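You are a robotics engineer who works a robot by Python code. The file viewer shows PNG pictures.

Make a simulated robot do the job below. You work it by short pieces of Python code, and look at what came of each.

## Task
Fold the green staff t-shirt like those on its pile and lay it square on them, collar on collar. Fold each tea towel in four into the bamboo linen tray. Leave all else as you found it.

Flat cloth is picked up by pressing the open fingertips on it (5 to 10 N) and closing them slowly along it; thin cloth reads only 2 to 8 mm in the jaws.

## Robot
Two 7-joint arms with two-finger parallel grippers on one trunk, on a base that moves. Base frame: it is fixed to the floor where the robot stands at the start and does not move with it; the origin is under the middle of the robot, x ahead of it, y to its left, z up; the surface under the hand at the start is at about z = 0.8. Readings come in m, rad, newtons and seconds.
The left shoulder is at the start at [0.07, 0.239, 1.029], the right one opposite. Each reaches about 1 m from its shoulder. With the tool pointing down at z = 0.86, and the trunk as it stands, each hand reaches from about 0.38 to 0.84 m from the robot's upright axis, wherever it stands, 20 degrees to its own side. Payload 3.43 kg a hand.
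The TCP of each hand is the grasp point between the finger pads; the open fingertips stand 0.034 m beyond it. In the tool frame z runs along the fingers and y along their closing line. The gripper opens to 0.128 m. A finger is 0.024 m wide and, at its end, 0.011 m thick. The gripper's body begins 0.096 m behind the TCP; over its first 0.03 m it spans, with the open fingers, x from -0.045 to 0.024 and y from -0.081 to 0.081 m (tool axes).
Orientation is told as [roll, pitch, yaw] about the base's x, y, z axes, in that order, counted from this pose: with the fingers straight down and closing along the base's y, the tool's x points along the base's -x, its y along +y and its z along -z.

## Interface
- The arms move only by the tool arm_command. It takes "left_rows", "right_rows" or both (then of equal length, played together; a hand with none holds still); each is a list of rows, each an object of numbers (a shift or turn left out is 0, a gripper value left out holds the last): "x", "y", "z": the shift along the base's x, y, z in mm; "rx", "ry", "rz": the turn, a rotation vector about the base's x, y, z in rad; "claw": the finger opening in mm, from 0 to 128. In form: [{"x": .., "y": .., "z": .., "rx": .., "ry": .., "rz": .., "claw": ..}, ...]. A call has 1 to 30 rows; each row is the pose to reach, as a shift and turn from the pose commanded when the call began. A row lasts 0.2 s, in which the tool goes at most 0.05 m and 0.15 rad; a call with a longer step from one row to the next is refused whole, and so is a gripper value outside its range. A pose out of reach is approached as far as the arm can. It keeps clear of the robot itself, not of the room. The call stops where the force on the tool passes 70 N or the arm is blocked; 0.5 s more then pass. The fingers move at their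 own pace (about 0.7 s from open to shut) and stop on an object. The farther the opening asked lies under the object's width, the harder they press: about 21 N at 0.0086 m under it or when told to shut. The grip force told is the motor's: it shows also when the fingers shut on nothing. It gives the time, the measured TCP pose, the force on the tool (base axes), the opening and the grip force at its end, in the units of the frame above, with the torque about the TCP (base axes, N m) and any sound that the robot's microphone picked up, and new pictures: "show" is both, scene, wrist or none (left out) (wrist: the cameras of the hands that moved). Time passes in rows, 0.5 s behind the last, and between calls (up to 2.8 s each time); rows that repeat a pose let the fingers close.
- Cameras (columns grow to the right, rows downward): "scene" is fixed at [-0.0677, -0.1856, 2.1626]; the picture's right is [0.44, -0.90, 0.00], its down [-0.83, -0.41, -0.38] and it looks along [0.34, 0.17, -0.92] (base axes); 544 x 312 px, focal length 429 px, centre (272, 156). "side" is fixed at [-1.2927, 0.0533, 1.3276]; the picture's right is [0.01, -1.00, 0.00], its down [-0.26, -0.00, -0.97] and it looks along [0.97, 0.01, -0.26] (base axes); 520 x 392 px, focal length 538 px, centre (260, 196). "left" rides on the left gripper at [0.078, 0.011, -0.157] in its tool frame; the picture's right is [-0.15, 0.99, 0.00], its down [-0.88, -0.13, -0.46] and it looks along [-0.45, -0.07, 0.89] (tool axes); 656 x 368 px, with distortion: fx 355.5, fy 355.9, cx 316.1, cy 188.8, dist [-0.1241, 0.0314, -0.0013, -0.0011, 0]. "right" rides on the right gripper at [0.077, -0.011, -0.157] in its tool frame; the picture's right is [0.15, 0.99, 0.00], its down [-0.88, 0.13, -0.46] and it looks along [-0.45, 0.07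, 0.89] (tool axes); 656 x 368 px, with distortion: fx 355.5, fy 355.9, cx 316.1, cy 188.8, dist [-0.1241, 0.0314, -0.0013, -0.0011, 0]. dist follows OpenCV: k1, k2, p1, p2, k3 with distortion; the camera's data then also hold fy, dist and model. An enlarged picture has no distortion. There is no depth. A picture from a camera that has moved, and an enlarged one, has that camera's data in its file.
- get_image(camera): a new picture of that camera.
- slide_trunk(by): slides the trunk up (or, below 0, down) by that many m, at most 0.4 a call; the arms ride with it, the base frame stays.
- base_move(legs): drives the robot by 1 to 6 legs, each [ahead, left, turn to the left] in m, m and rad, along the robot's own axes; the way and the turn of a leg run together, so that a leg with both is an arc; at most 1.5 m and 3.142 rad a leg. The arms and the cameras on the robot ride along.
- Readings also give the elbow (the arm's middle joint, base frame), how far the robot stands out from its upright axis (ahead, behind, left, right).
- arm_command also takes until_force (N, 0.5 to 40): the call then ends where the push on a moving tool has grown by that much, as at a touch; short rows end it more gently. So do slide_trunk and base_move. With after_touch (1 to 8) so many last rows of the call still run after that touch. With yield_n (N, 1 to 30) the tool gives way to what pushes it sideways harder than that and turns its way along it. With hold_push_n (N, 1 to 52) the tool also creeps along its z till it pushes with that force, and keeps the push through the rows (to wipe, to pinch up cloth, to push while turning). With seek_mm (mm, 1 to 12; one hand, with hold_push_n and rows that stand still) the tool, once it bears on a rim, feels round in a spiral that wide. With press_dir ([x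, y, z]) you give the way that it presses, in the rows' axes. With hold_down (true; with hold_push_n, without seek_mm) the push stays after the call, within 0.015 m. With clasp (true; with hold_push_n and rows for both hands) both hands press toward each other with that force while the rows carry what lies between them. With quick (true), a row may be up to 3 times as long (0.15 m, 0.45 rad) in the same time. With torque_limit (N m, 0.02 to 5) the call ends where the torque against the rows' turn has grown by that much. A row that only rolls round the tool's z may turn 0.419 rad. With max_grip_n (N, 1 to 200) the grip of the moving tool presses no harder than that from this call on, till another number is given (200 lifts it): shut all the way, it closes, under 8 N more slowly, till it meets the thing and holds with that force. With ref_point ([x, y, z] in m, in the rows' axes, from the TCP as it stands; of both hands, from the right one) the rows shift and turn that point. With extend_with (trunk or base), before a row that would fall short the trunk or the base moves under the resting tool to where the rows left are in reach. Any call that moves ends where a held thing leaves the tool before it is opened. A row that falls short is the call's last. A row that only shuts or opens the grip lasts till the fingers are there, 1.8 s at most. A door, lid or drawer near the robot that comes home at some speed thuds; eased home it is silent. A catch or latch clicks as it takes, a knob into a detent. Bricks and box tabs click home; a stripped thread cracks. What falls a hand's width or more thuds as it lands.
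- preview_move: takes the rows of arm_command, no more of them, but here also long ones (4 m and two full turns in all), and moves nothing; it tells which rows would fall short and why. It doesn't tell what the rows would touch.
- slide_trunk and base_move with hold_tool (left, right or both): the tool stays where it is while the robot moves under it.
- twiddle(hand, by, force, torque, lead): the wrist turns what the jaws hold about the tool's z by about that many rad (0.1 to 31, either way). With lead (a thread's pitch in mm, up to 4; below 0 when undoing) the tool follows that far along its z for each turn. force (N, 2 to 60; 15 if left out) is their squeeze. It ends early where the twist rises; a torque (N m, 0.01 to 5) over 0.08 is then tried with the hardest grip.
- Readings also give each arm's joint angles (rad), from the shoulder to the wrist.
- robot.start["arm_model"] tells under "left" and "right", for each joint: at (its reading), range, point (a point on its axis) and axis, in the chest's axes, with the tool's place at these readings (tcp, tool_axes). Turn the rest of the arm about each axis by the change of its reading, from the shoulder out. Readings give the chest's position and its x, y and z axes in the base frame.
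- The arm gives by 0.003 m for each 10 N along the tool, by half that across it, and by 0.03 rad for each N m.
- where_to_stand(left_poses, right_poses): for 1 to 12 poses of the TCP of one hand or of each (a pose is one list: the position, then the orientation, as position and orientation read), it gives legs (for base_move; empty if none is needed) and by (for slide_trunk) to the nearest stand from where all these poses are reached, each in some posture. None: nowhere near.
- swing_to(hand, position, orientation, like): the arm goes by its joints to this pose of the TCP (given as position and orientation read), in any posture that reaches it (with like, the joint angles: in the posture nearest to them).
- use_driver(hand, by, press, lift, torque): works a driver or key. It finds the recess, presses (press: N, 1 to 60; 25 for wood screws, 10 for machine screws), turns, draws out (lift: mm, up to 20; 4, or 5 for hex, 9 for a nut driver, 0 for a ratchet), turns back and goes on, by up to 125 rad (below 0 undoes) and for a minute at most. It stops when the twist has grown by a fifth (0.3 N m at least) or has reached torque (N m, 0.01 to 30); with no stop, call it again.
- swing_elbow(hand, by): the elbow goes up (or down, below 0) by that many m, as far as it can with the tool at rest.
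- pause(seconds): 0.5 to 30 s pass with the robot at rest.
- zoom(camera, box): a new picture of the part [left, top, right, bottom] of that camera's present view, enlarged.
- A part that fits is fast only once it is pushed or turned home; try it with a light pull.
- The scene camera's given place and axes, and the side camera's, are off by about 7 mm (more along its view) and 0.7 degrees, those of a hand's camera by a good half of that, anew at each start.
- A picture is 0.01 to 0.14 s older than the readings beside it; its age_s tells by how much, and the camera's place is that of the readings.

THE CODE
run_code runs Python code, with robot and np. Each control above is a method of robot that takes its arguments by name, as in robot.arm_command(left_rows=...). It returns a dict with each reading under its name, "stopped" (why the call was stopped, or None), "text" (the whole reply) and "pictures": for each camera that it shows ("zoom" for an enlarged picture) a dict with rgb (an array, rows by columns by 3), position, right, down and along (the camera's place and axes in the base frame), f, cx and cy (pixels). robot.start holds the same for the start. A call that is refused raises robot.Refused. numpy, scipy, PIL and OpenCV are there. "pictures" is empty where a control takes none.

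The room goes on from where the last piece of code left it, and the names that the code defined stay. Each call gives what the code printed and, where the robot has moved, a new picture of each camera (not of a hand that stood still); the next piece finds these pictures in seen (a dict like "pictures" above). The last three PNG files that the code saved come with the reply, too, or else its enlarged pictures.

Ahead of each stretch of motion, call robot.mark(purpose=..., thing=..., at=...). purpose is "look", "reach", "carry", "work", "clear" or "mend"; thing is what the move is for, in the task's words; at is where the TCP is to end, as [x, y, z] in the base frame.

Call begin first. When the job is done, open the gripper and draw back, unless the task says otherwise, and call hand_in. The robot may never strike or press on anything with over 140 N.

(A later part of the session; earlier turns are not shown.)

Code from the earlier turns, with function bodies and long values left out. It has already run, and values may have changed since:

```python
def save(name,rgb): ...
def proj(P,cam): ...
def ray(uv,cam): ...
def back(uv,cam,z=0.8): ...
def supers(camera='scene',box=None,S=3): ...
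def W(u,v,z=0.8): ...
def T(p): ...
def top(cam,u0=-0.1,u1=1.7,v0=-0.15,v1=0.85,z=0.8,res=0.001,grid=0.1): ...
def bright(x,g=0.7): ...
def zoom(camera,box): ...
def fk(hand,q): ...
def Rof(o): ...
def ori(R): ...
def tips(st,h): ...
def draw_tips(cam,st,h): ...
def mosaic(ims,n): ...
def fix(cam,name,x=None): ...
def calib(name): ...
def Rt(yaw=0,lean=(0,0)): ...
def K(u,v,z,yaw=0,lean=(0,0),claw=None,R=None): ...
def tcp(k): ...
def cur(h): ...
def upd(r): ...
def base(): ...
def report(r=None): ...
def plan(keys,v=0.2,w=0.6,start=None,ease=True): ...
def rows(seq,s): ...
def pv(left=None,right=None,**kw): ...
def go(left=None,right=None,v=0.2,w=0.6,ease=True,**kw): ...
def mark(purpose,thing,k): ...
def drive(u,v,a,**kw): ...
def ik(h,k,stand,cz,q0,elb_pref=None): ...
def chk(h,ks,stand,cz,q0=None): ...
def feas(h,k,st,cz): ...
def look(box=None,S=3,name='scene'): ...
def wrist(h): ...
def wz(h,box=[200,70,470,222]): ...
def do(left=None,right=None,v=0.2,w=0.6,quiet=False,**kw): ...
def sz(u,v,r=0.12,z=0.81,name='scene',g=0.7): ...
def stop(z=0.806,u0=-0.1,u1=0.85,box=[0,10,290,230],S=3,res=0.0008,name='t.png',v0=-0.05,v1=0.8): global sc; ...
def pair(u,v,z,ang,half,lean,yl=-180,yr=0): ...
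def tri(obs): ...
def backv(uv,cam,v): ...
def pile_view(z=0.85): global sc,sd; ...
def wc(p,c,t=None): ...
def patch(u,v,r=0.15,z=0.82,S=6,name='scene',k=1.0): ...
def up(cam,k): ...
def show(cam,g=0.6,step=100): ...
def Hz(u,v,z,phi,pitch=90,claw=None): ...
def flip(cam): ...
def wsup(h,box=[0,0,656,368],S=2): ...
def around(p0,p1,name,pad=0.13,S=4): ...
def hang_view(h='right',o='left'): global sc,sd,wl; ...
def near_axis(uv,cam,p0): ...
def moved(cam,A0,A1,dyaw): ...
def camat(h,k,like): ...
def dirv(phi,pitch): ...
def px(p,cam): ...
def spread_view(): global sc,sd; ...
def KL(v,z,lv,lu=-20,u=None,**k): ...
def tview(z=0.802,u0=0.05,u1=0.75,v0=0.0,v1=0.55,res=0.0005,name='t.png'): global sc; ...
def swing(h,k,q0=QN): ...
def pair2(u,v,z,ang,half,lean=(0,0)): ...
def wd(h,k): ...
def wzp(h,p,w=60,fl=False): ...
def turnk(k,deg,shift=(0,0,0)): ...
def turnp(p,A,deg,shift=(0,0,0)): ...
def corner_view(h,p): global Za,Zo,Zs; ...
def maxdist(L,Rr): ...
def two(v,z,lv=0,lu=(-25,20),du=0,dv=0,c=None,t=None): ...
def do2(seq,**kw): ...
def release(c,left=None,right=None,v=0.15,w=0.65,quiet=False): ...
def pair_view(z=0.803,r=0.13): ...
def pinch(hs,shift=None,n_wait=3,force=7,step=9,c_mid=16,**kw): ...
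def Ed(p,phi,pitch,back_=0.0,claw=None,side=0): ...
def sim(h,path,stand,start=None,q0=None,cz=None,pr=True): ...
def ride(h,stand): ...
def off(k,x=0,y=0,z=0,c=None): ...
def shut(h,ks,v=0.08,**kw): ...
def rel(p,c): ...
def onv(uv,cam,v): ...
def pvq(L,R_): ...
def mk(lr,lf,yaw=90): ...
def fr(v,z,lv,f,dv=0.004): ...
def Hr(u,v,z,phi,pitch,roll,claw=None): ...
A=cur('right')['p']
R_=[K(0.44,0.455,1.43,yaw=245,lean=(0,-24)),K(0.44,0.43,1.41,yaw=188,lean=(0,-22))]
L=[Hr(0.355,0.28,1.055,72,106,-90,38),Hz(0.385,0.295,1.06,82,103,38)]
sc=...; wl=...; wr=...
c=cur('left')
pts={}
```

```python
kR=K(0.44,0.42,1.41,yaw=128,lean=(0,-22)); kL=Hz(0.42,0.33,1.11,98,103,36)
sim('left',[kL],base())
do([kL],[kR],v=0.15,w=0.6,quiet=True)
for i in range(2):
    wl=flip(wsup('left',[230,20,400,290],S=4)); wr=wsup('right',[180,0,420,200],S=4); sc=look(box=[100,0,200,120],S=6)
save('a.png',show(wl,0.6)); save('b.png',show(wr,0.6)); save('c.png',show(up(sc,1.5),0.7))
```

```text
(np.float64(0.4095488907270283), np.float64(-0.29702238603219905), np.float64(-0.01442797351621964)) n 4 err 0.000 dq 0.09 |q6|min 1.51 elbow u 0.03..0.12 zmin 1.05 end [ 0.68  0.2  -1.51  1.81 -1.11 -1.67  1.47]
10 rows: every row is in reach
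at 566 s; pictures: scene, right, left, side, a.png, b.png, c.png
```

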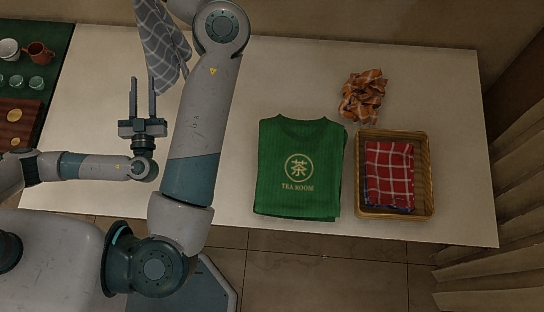

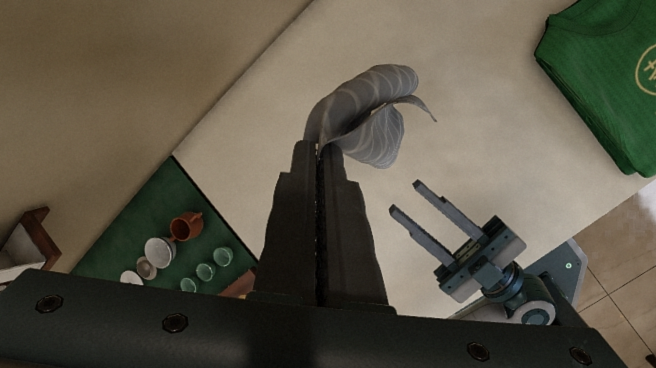

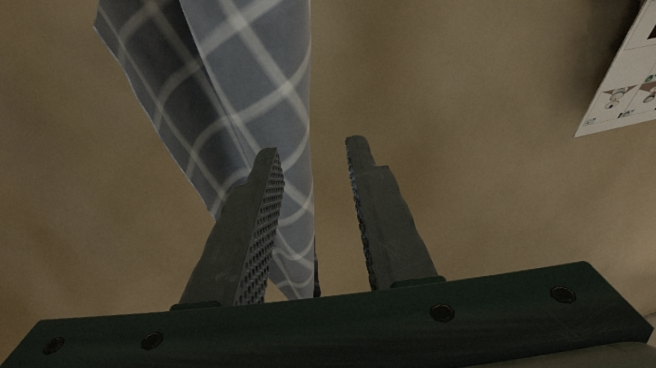

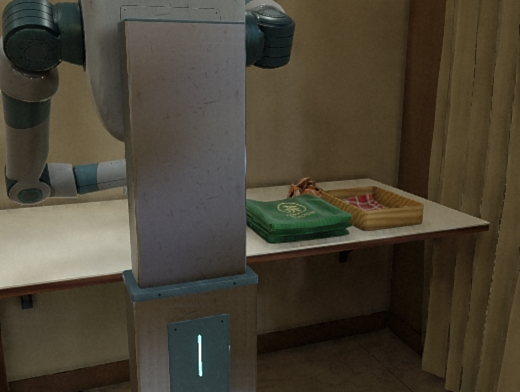

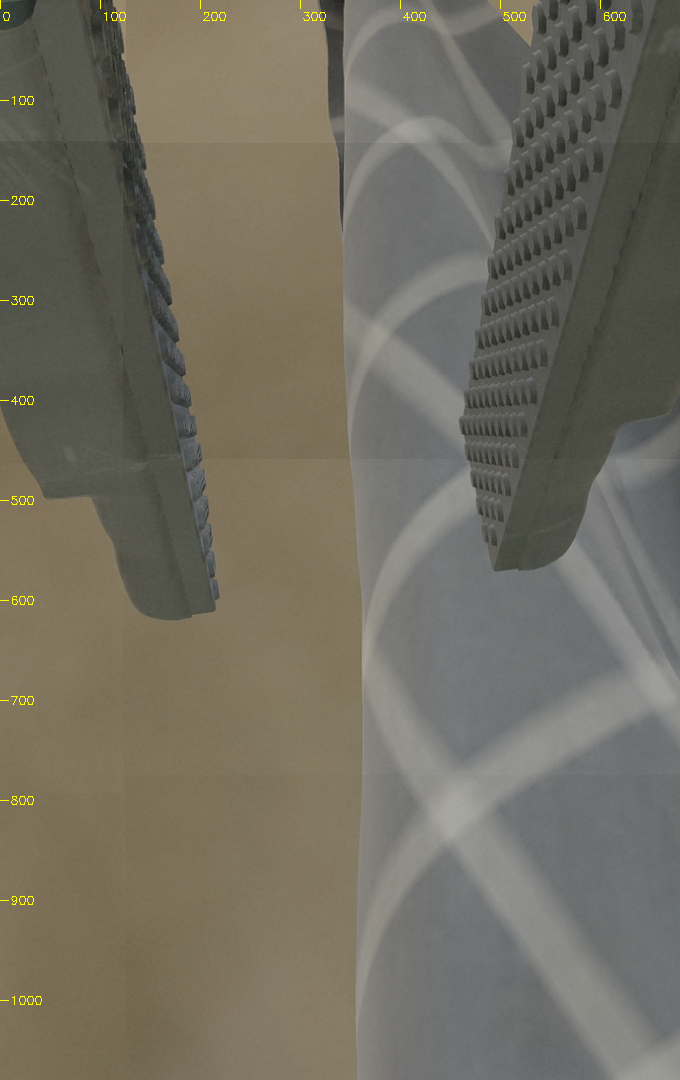

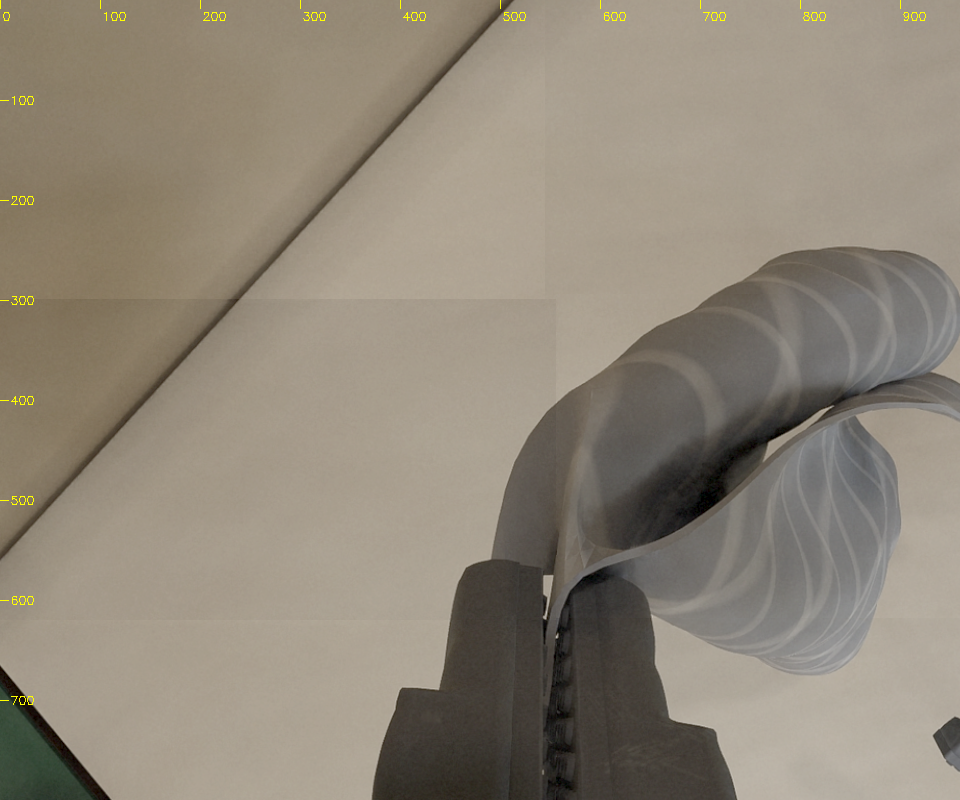

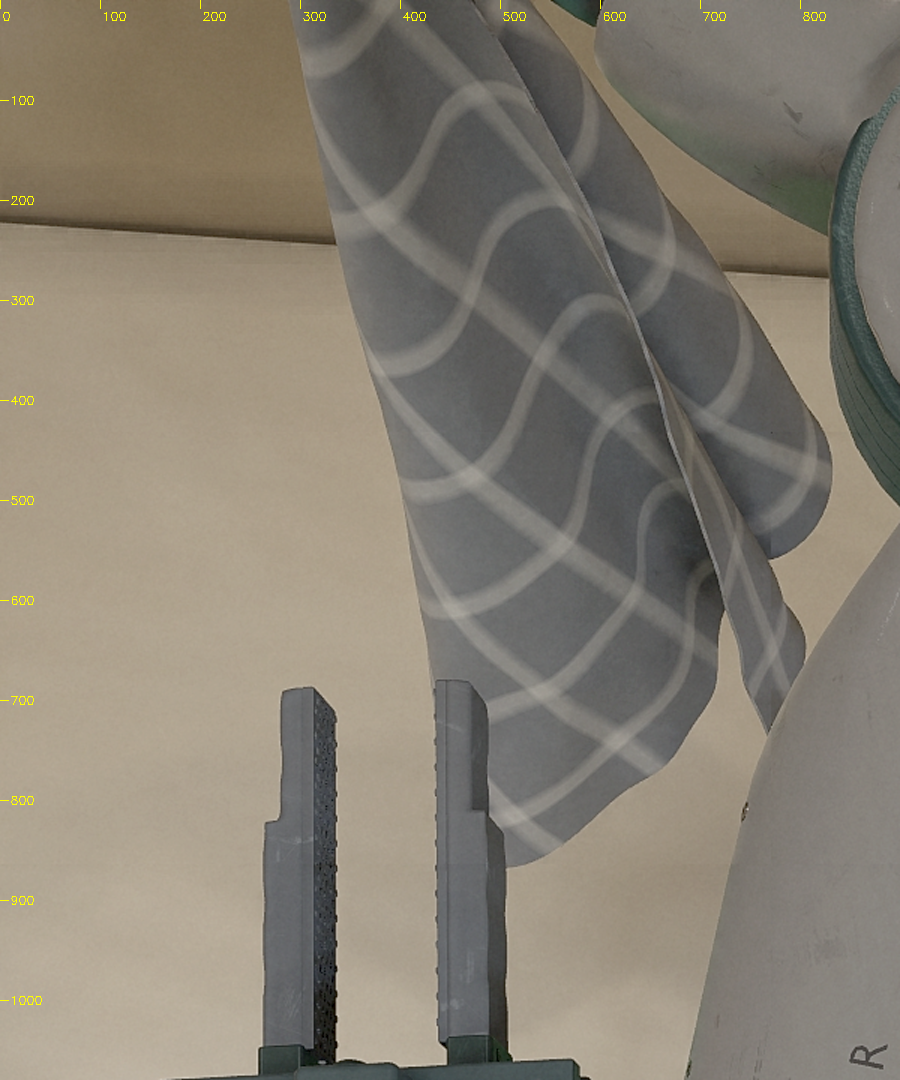

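```python
kL=Hz(0.365,0.35,1.12,62,103,36)
sim('left',[kL],base())
do([kL],None,v=0.15,w=0.6,quiet=True)
for i in range(2):
    wl=flip(wsup('left',[230,20,400,290],S=4)); wr=wsup('right',[280,40,450,200],S=5); sc=look(box=[100,0,200,120],S=6)
save('a.png',show(wl,0.6))
```

```text
(np.float64(0.4095488907270283), np.float64(-0.29702238603219905), np.float64(-0.01442797351621964)) n 7 err 0.000 dq 0.13 |q6|min 1.00 elbow u -0.07..0.10 zmin 1.06 end [ 0.86  0.69 -1.62  1.99 -1.14 -1.    1.99]
7 rows: every row is in reach
at 568 s; pictures: scene, left, side, a.png
```

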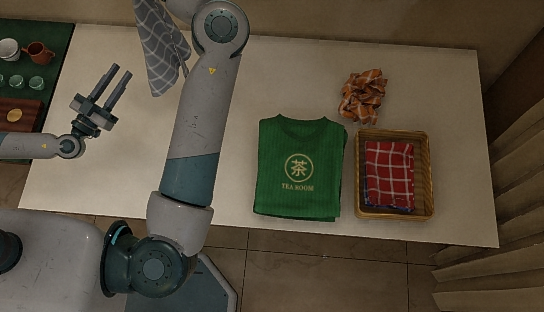

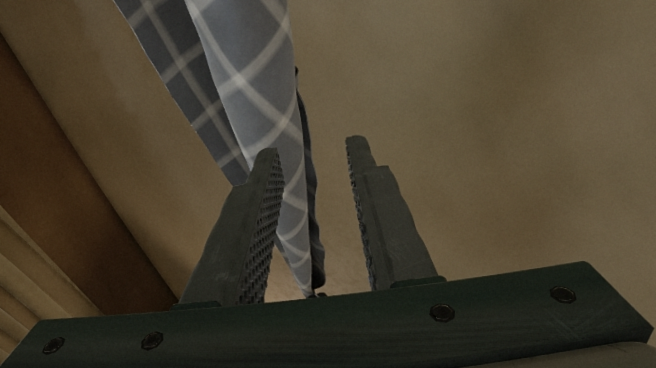

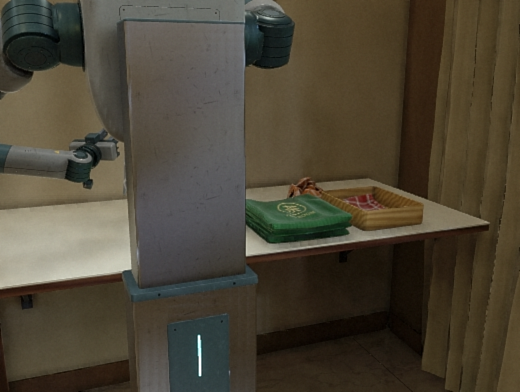

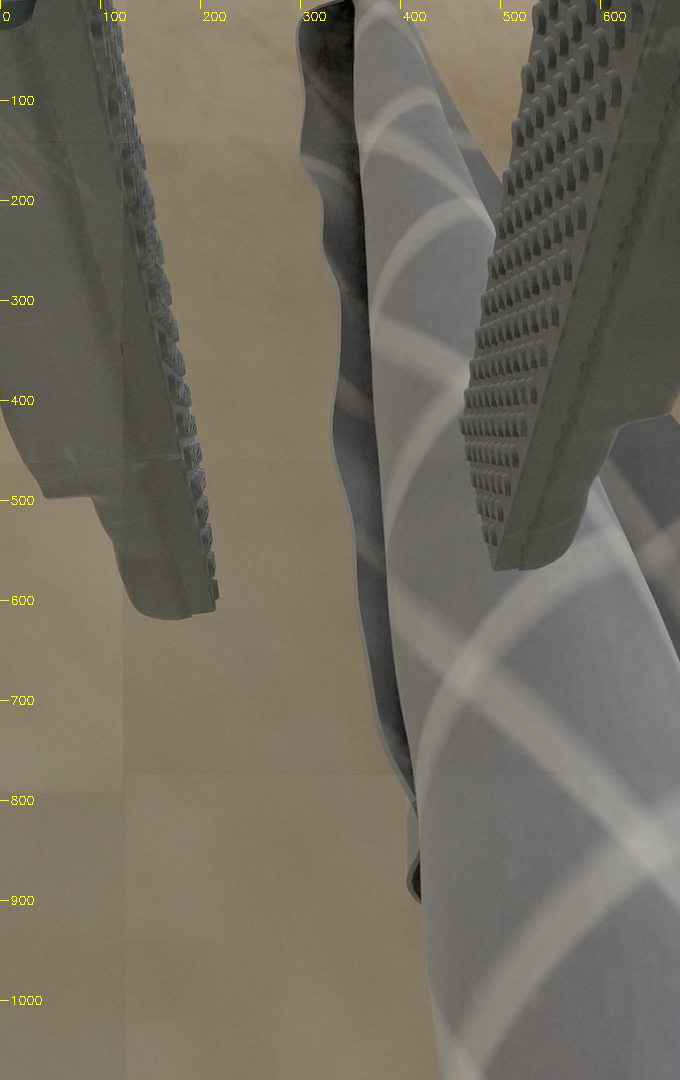

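```python
c=cur('left'); pts={}
for n,uv,z in [('corner',(418,812),1.122),('s7',(383,748),1.139),('s6',(353,540),1.19),('s5',(338,372),1.238),('x1out',(408,875),1.125)]:
    p=back(np.array(uv),wl,z); pts[n]=p; print(n,T(p).round(3),rel(p,c),round(float(np.linalg.norm(p-cur('right')['p'])),3))
for n,a,b in [('pA',(465,665),(470,478)),('pA2',(465,665),(378,215)),('pB',(652,842),(470,478)),('pC',(460,1050),(450,605))]:
    p,e=tri([(np.array(a),wl),(np.array(b)/1.5,sc)]); print(n,T(p).round(3),rel(p,c),np.round(e).tolist())
# pleat silhouette rays, at several depths
for uv in[(387,540),(400,700),(418,812),(425,950)]:
    d=ray(np.array(uv),wl); print(uv,[rel(wl['position']+d*((zz/1000-((wl['position']-c['p'])@c['R'][:,2]))/(d@c['R'][:,2])),c).tolist() for zz in(60,90,120)])
```

```text
corner [0.428 0.44  1.122] [ 22.5 -14.1 108. ] 0.289
s7 [0.426 0.446 1.139] [  6.8  -9.6 115.3] 0.272
s6 [0.424 0.44  1.19 ] [-44.1 -10.9 121.6] 0.221
s5 [0.425 0.434 1.238] [-92.1 -14.6 127.2] 0.173
x1out [0.446 0.477 1.125] [ 28.7 -12.7 147.9] 0.291
pA [0.432 0.405 1.132] [  6.2 -34.4  81.9] [[48.0, 21.0], [-18.0, -12.0]]
pA2 [0.435 0.452 1.175] [-26.6 -14.9 132.7] [[-85.0, -42.0], [42.0, 28.0]]
pB [0.444 0.407 1.107] [ 32.5 -44.   83.3] [[-62.0, -27.0], [20.0, 17.0]]
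pC [0.41  0.402 1.06 ] [ 73.5 -15.7  52.5] [[43.0, 20.0], [-12.0, -9.0]]
(387, 540) [[-19.2, -13.0, 60.0], [-30.7, -15.8, 90.0], [-42.3, -18.7, 120.0]]
(400, 700) [[11.5, -10.2, 60.0], [3.6, -12.8, 90.0], [-4.3, -15.3, 120.0]]
(418, 812) [[31.4, -10.0, 60.0], [25.9, -12.5, 90.0], [20.3, -15.1, 120.0]]
(425, 950) [[53.7, -7.3, 60.0], [50.8, -9.5, 90.0], [47.9, -11.7, 120.0]]
at 568 s; pictures: none, as the robot has not moved
```

```python
p4=back(np.array((323,250)),wl,1.287); print(T(p4).round(3))
k1=Hz(*T(p4),50,103,36)
kL=off(k1,0,11,-28,36)
sim('left',[kL],base())
do([kL],None,v=0.15,w=0.6,quiet=True)
p=p4
for i in range(2): Za=wzp('left',p,110,True); Zs=sz(*T(p)[:2],r=0.11,z=p[2]-0.04); Zo=zoom('right',[240,80,420,190])
save('a.png',mosaic([show(Za),show(Zs),show(Zo)],3)); print(px(p,Za),px(p,Zs),px(p,Zo))
save('b.png',show(flip(wsup('left',[230,0,400,290],S=4))))
```

```text
[0.429 0.436 1.287]
(np.float64(0.4095488907270283), np.float64(-0.29702238603219905), np.float64(-0.01442797351621964)) n 6 err 0.000 dq 0.08 |q6|min 0.67 elbow u -0.08..-0.08 zmin 1.16 end [ 1.22  0.7  -1.56  1.97 -0.83 -0.67  2.03]
8 rows: every row is in reach
(np.int64(326), np.int64(182)) (np.int64(240), np.int64(37)) (np.int64(329), np.int64(204))
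at 570 s; pictures: scene, left, side, a.png, b.png
```

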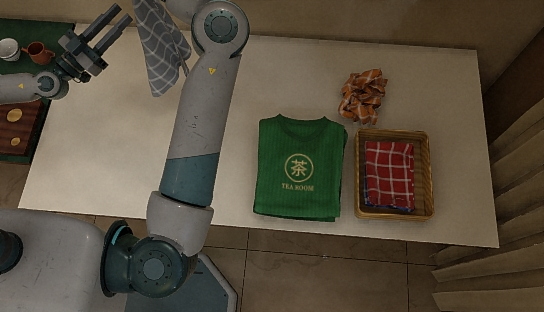

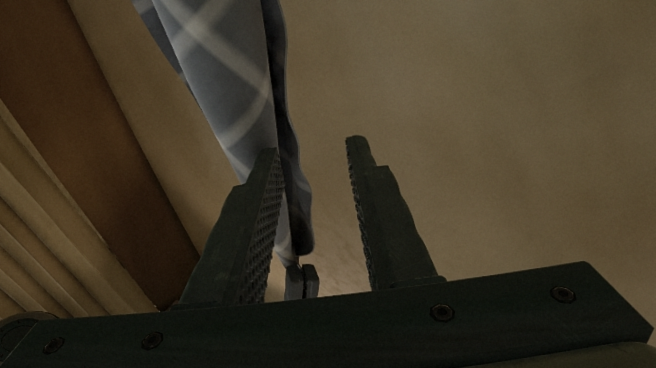

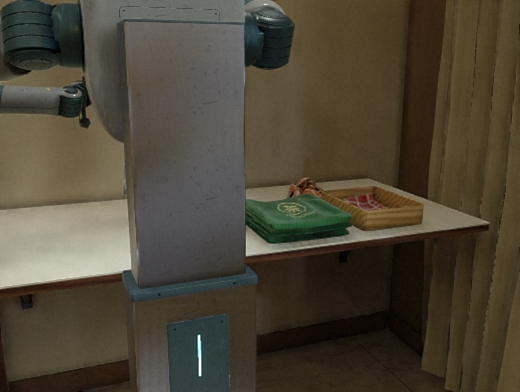

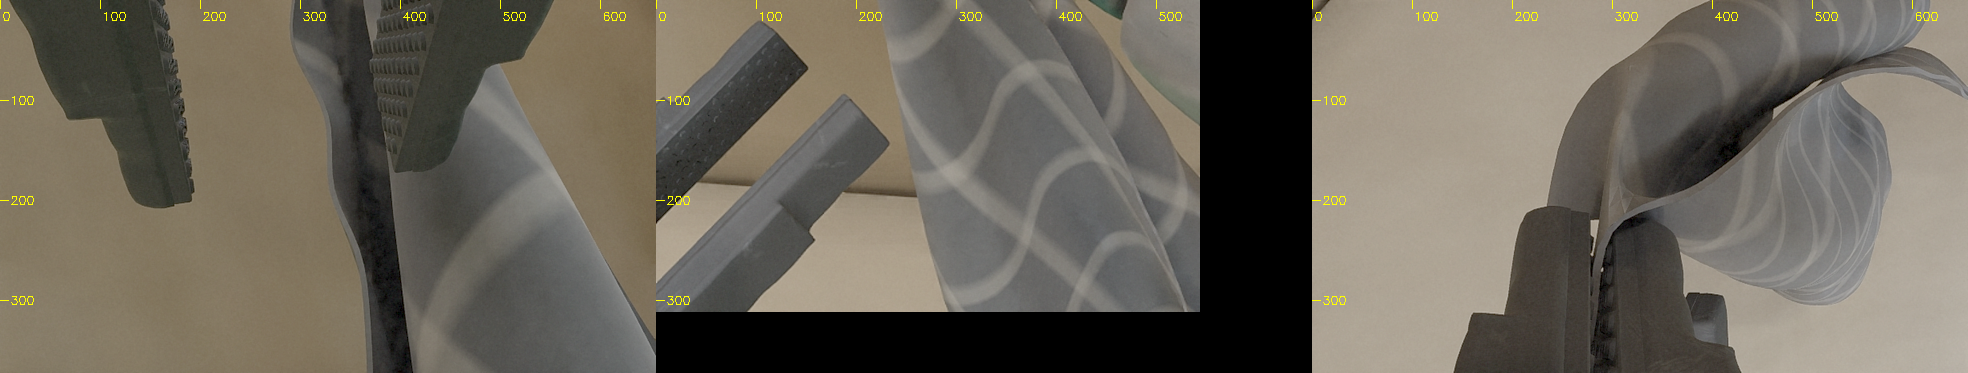

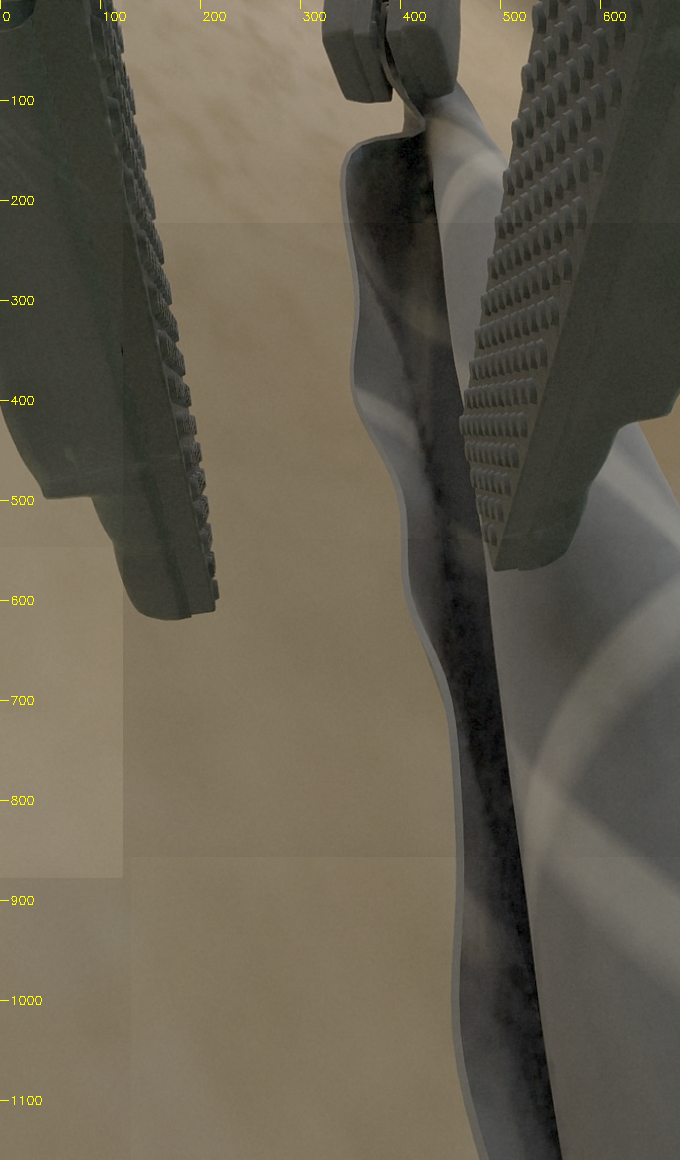

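```python
def at(p,x,y,z,phi=50): return off(Hz(*T(p),phi,103),x,y,z)
ks=[at(p4,0,11,0),at(p4,3,11,23),at(pts['s5'],0,11,26),at(pts['s6'],0,11,26,53),at(pts['corner'],-16,10,24,56)]
mark('reach','grey tea towel',ks[-1])
r=shut('left',ks,v=0.09); report(r)
p=cur('left')['p']
for i in range(2): Za=wzp('left',p,130,True); Zs=sz(*T(p)[:2],r=0.11,z=p[2]); Zo=wzp('right',p,80)
save('a.png',mosaic([show(Za),show(Zs),show(Zo)],3))
```

```text
> left joints allow a turn about the tool's z of: [5.585, -4.014]
left tip [0.4308 0.463  1.1424] zdir [0.55 0.81 0.22] ydir [-0.83  0.56  0.  ] gap 0.0022 grip 21.5 F [-2.4 -1.9  0.3] elb [-0.01  0.1   1.16] q [ 0.99  0.51 -1.54  1.68 -1.13 -0.74  2.14]
right tip [0.4392 0.4202 1.4099] zdir [ 0.01  0.37 -0.93] ydir [ 0.61 -0.73 -0.29] gap 0.002 grip 17.2 F [-5.3 -2.5  0.5] elb [0.72 0.17 1.53] q [ 1.93  0.24 -1.35  1.34 -1.65  1.78  2.  ]
base [ 0.41  -0.297 -0.014] chest z 1.3778 t 573.2
at 577 s; pictures: scene, left, side, a.png
```

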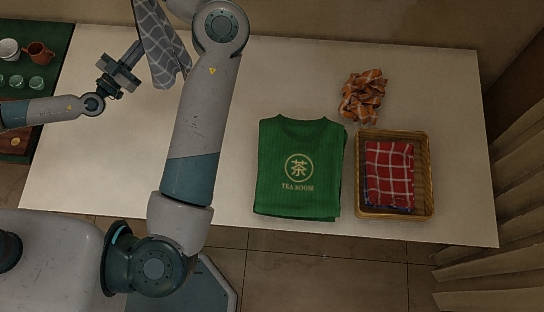

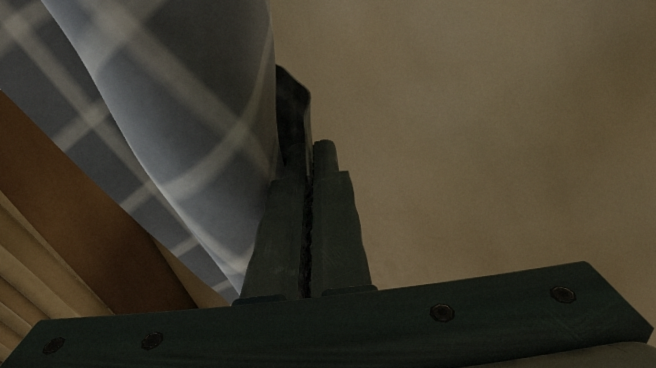

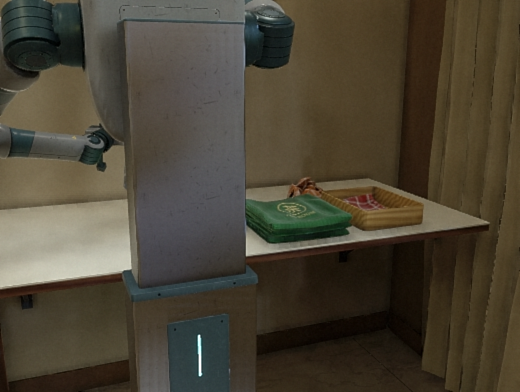

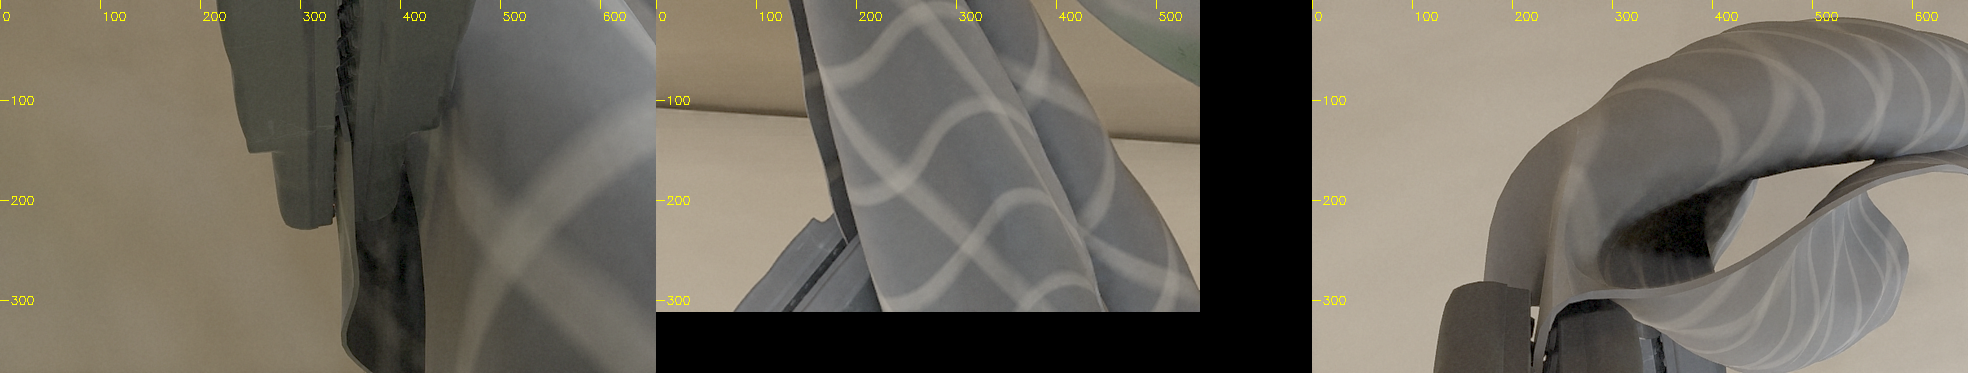

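```python
uL,uR=0.28,0.562
L=[Hz(0.375,0.425,1.16,46,88),Hz(0.31,0.365,1.215,28,54),K(uL,0.27,1.28,yaw=-90,lean=(-16,0))]
R_=[K(0.48,0.40,1.385,yaw=152,lean=(0,-18)),K(0.535,0.345,1.335,yaw=180,lean=(0,-10)),K(uR,0.258,1.292,yaw=205,lean=(0,0))]
print(maxdist(L,R_)); sim('left',L,base()); sim('right',R_,base())
mark('work','grey tea towel',L[-1])
do(L,R_,v=0.15,w=0.6)
spread_view(); spread_view()
```

```text
0.2825101768078454
(np.float64(0.4095488907270283), np.float64(-0.29702238603219905), np.float64(-0.01442797351621964)) n 16 err 0.000 dq 0.20 |q6|min 0.05 elbow u -0.13..0.01 zmin 1.18 end [ 2.48  0.45 -2.51  1.82 -0.55  0.91  2.21]
(np.float64(0.4095488907270283), np.float64(-0.29702238603219905), np.float64(-0.01442797351621964)) n 13 err 0.000 dq 0.12 |q6|min 1.77 elbow u 0.72..0.86 zmin 1.45 end [ 1.74  0.57 -1.3   1.81 -1.34  1.89  0.85]
17 rows: every row is in reach
  > left joints allow a turn about the tool's z of: [5.76, -0.698]
  > right joints allow a turn about the tool's z of: [2.269, -3.84]
left tip [0.2812 0.2695 1.2809] zdir [ 0.27 -0.   -0.96] ydir [0. 1. 0.] gap 0.0022 grip 20.5 F [-0.2  0.4 -0.8] elb [-0.02  0.04  1.66] q [ 2.45  0.5  -2.4   1.85 -0.66  0.95  2.34]
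right tip [0.5629 0.2576 1.2925] zdir [-0. -0. -1.] ydir [ 0.91  0.42 -0.  ] gap 0.002 grip 17.1 F [-6.4 -0.9  0.9] elb [0.87 0.12 1.49] q [ 1.89  0.62 -1.49  1.84 -1.24  1.75  0.83]
base [ 0.41  -0.297 -0.014] chest z 1.377 t 580.7
at 584 s; pictures: scene, right, left, side, a.png, b.png
```

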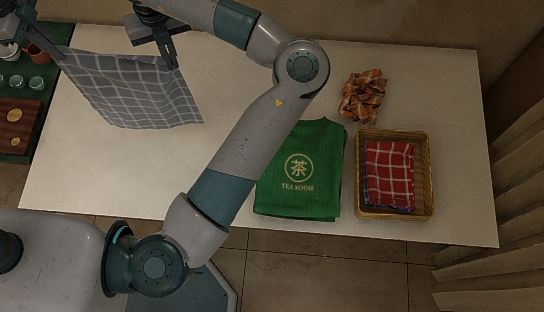

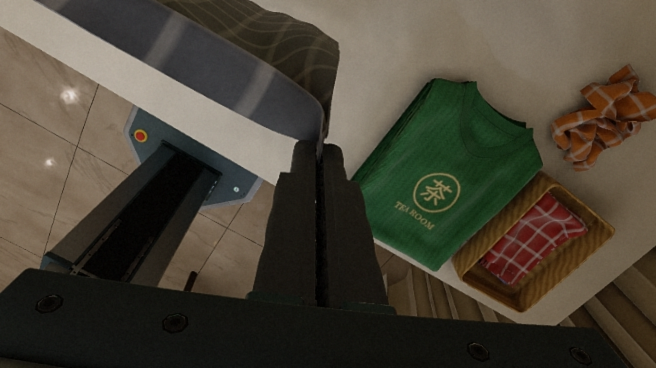

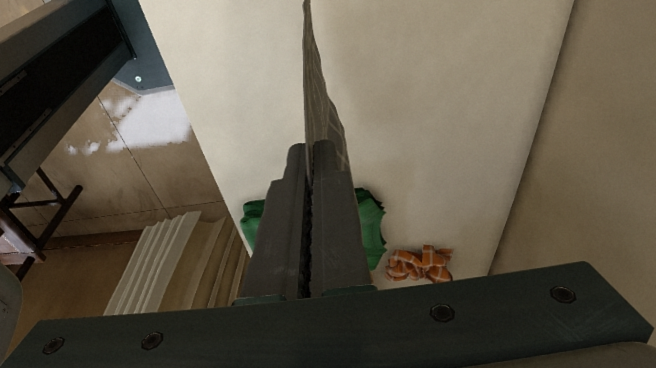

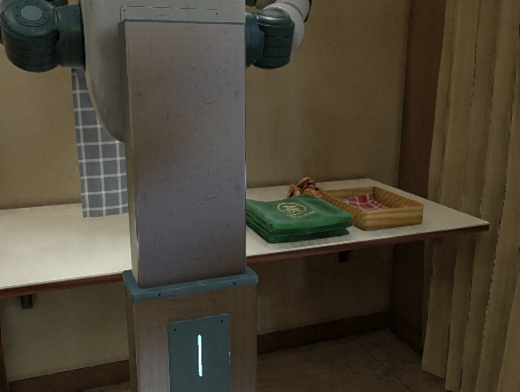

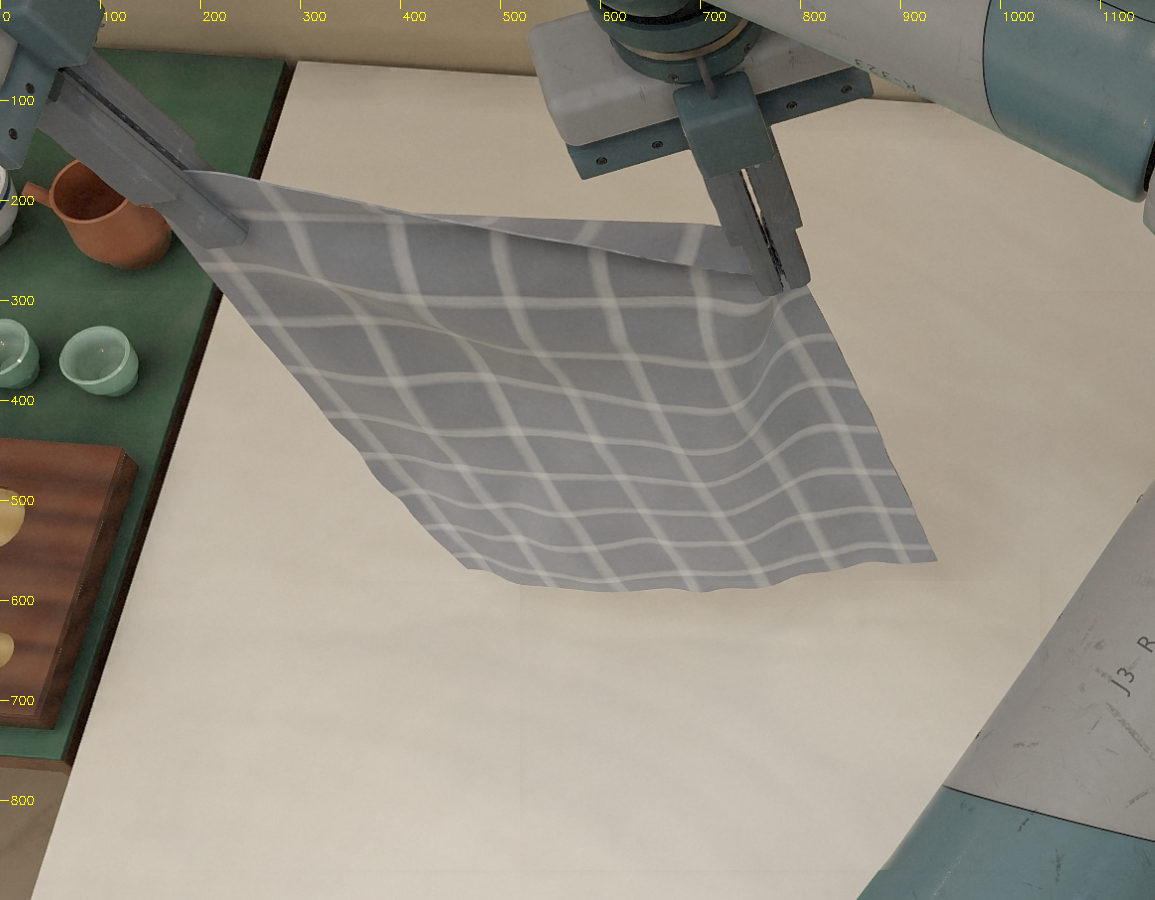

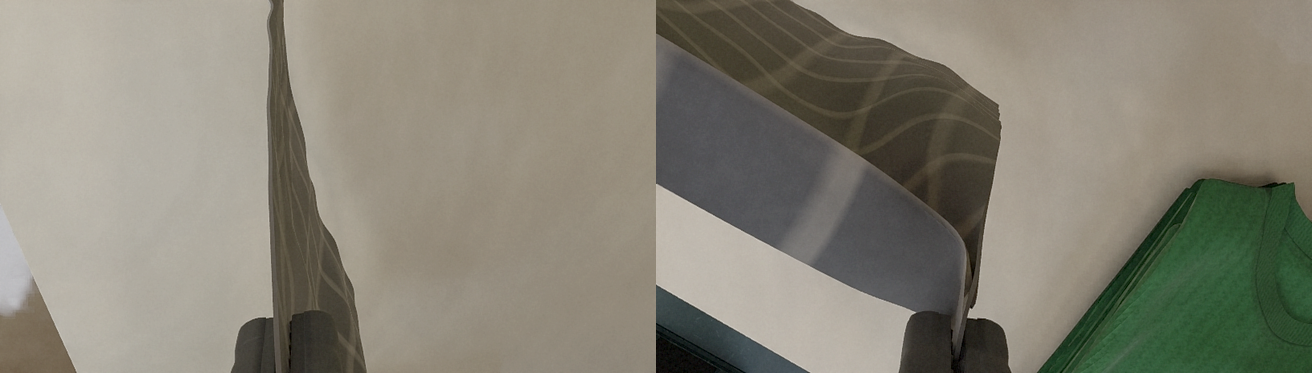

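```python
wl=wrist('left'); wr=wrist('right'); Zr=zoom('right',[180,0,480,170])
for n,uv in [('BL',(467,568)),('b2',(553,587)),('b4',(698,591)),('BR',(937,560)),('TL',(170,228)),('t2',(280,215)),('t3',(395,220))]: print(n,onv(uv,sc,0.272).round(3))
p,e=tri([(np.array((937,560)),sc),(np.array((998-656,105)),Zr)]); print('BR',T(p).round(3),np.round(e).tolist())
for i in range(2): sd=sz(0.33,0.27,r=0.16,z=0.9,name='side')
save('a.png',show(up(sd,2))); print([2*np.array(px(W(0.3,0.27,z),sd)) for z in(0.82,0.84,0.86,0.88)])
def gr(v,z,lv,f,dvR=-0.012,dz=0.012,dv=0,yawR=205):
    return (K(uL,v-dv,z,yaw=-90,lean=(-16-12*f,lv)),K(uR,v+dvR+dv,z+dz,yaw=yawR,lean=(0,lv*0.3)))
al=[gr(0.15,1.245,3,0),gr(0.19,1.205,6,0),gr(0.34,1.065,8,0),gr(0.475,0.955,0,0),gr(0.37,0.965,-17,.6),gr(0.285,0.925,-27,.9),gr(0.222,0.86,-34,1),gr(0.19,0.822,-34,1,dz=-0.006)]
sim('left',[s[0] for s in al],base()); sim('right',[s[1] for s in al],base()); pv([s[0] for s in al],[s[1] for s in al])
```

```text
BL [0.262 0.272 0.892]
b2 [0.313 0.272 0.872]
b4 [0.415 0.272 0.883]
BR [0.587 0.272 0.957]
TL [0.247 0.272 1.271]
t2 [0.311 0.272 1.29 ]
t3 [0.37  0.272 1.292]
BR [0.573 0.303 0.893] [[0.0, -0.0], [-0.0, 0.0]]
[array([442, 666]), array([436, 602]), array([432, 538]), array([428, 472])]
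(np.float64(0.4095488907270283), np.float64(-0.29702238603219905), np.float64(-0.01442797351621964)) n 30 err 0.000 dq 0.67 |q6|min 0.28 elbow u -0.14..0.10 zmin 1.05 end [ 0.12  0.74 -0.85  2.06 -2.81  0.81  2.61]
(np.float64(0.4095488907270283), np.float64(-0.29702238603219905), np.float64(-0.01442797351621964)) n 31 err 0.000 dq 0.22 |q6|min 1.24 elbow u 0.74..0.90 zmin 1.21 end [ 1.13  0.62 -1.9   2.   -2.36  1.24  1.18]
31 rows: every row is in reach
at 584 s; pictures: scene, side, a.png
```

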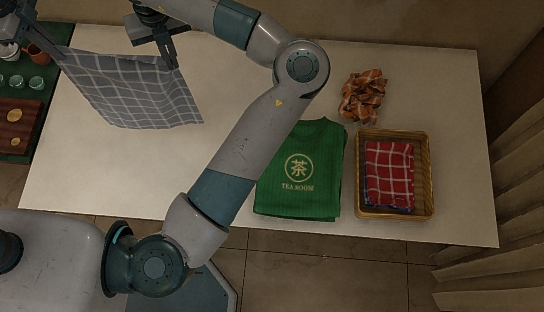

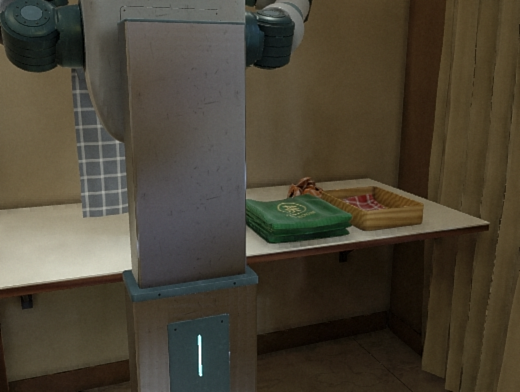

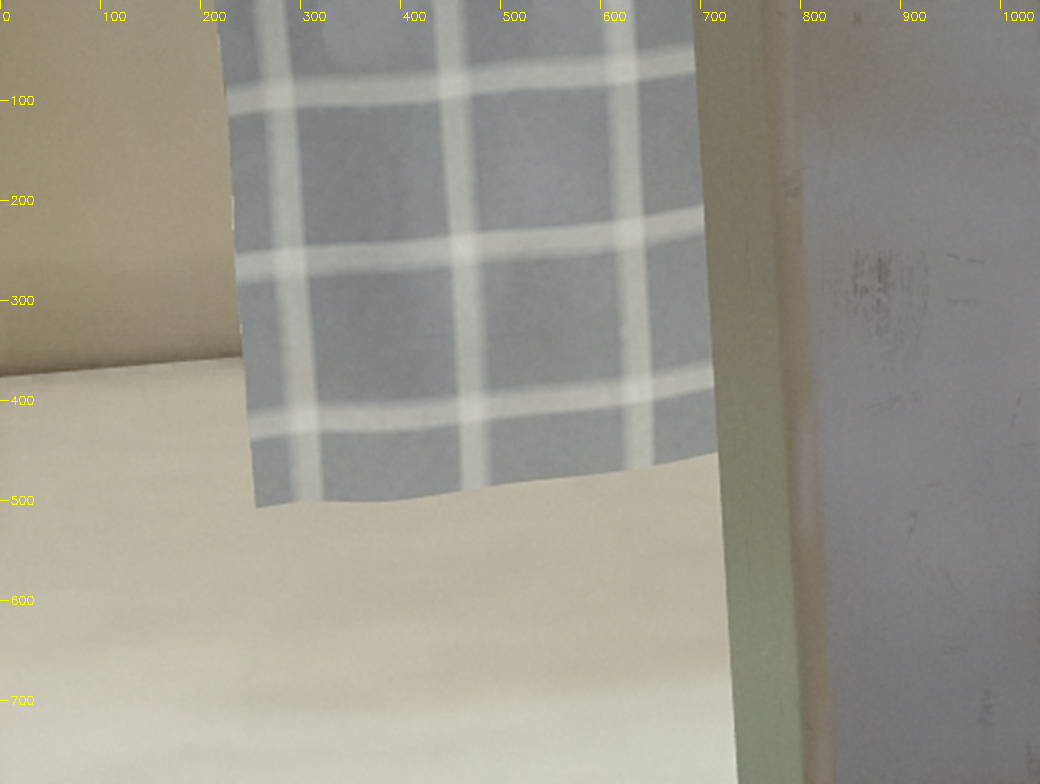

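```python
uL,uR=0.282,0.566
G=lambda v,z,lv,f=0,**kw: gr(v,z,lv,f,**({'dvR':-0.028,'dz':-0.007}|kw))
seq=[G(0.21,1.255,1),G(0.15,1.236,3)]
mark('work','grey tea towel',G(0.475,0.945,0)[1])
do2(seq,v=0.12,quiet=True)
lay=[G(0.158,1.223,4),G(0.19,1.195,6),G(0.25,1.138,8),G(0.34,1.053,8),G(0.43,0.975,4),G(0.478,0.94,0)]
do2(lay,v=0.14)
tview(); tview()
wl=wrist('left'); wr=wrist('right')
save('b.png',mosaic([top(wl,0.22,0.64,0.08,0.45,z=0.803,res=0.0005,grid=0.02),top(wr,0.22,0.64,0.08,0.45,z=0.803,res=0.0005,grid=0.02)],2))
```

```text
8 rows: every row is in reach
17 rows: every row is in reach
  > left joints allow a turn about the tool's z of: [5.061, -1.222]
  > right joints allow a turn about the tool's z of: [2.618, -3.142]
left tip [0.2822 0.4781 0.9397] zdir [ 0.28 -0.   -0.96] ydir [0. 1. 0.] gap 0.0022 grip 21.0 F [ 1.4 -0.  -0.4] elb [0.08 0.19 1.35] q [ 1.53  0.27 -2.15  0.89 -0.91  0.97  1.95]
right tip [0.5655 0.4494 0.9335] zdir [ 0. -0. -1.] ydir [0.91 0.42 0.  ] gap 0.002 grip 16.6 F [-8.2 -1.7  1. ] elb [0.76 0.18 1.29] q [ 1.37  0.35 -1.69  1.06 -1.65  1.32  0.3 ]
base [ 0.41  -0.297 -0.014] chest z 1.3777 t 590.2
at 590 s; pictures: scene, right, left, side, t.png, b.png
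```

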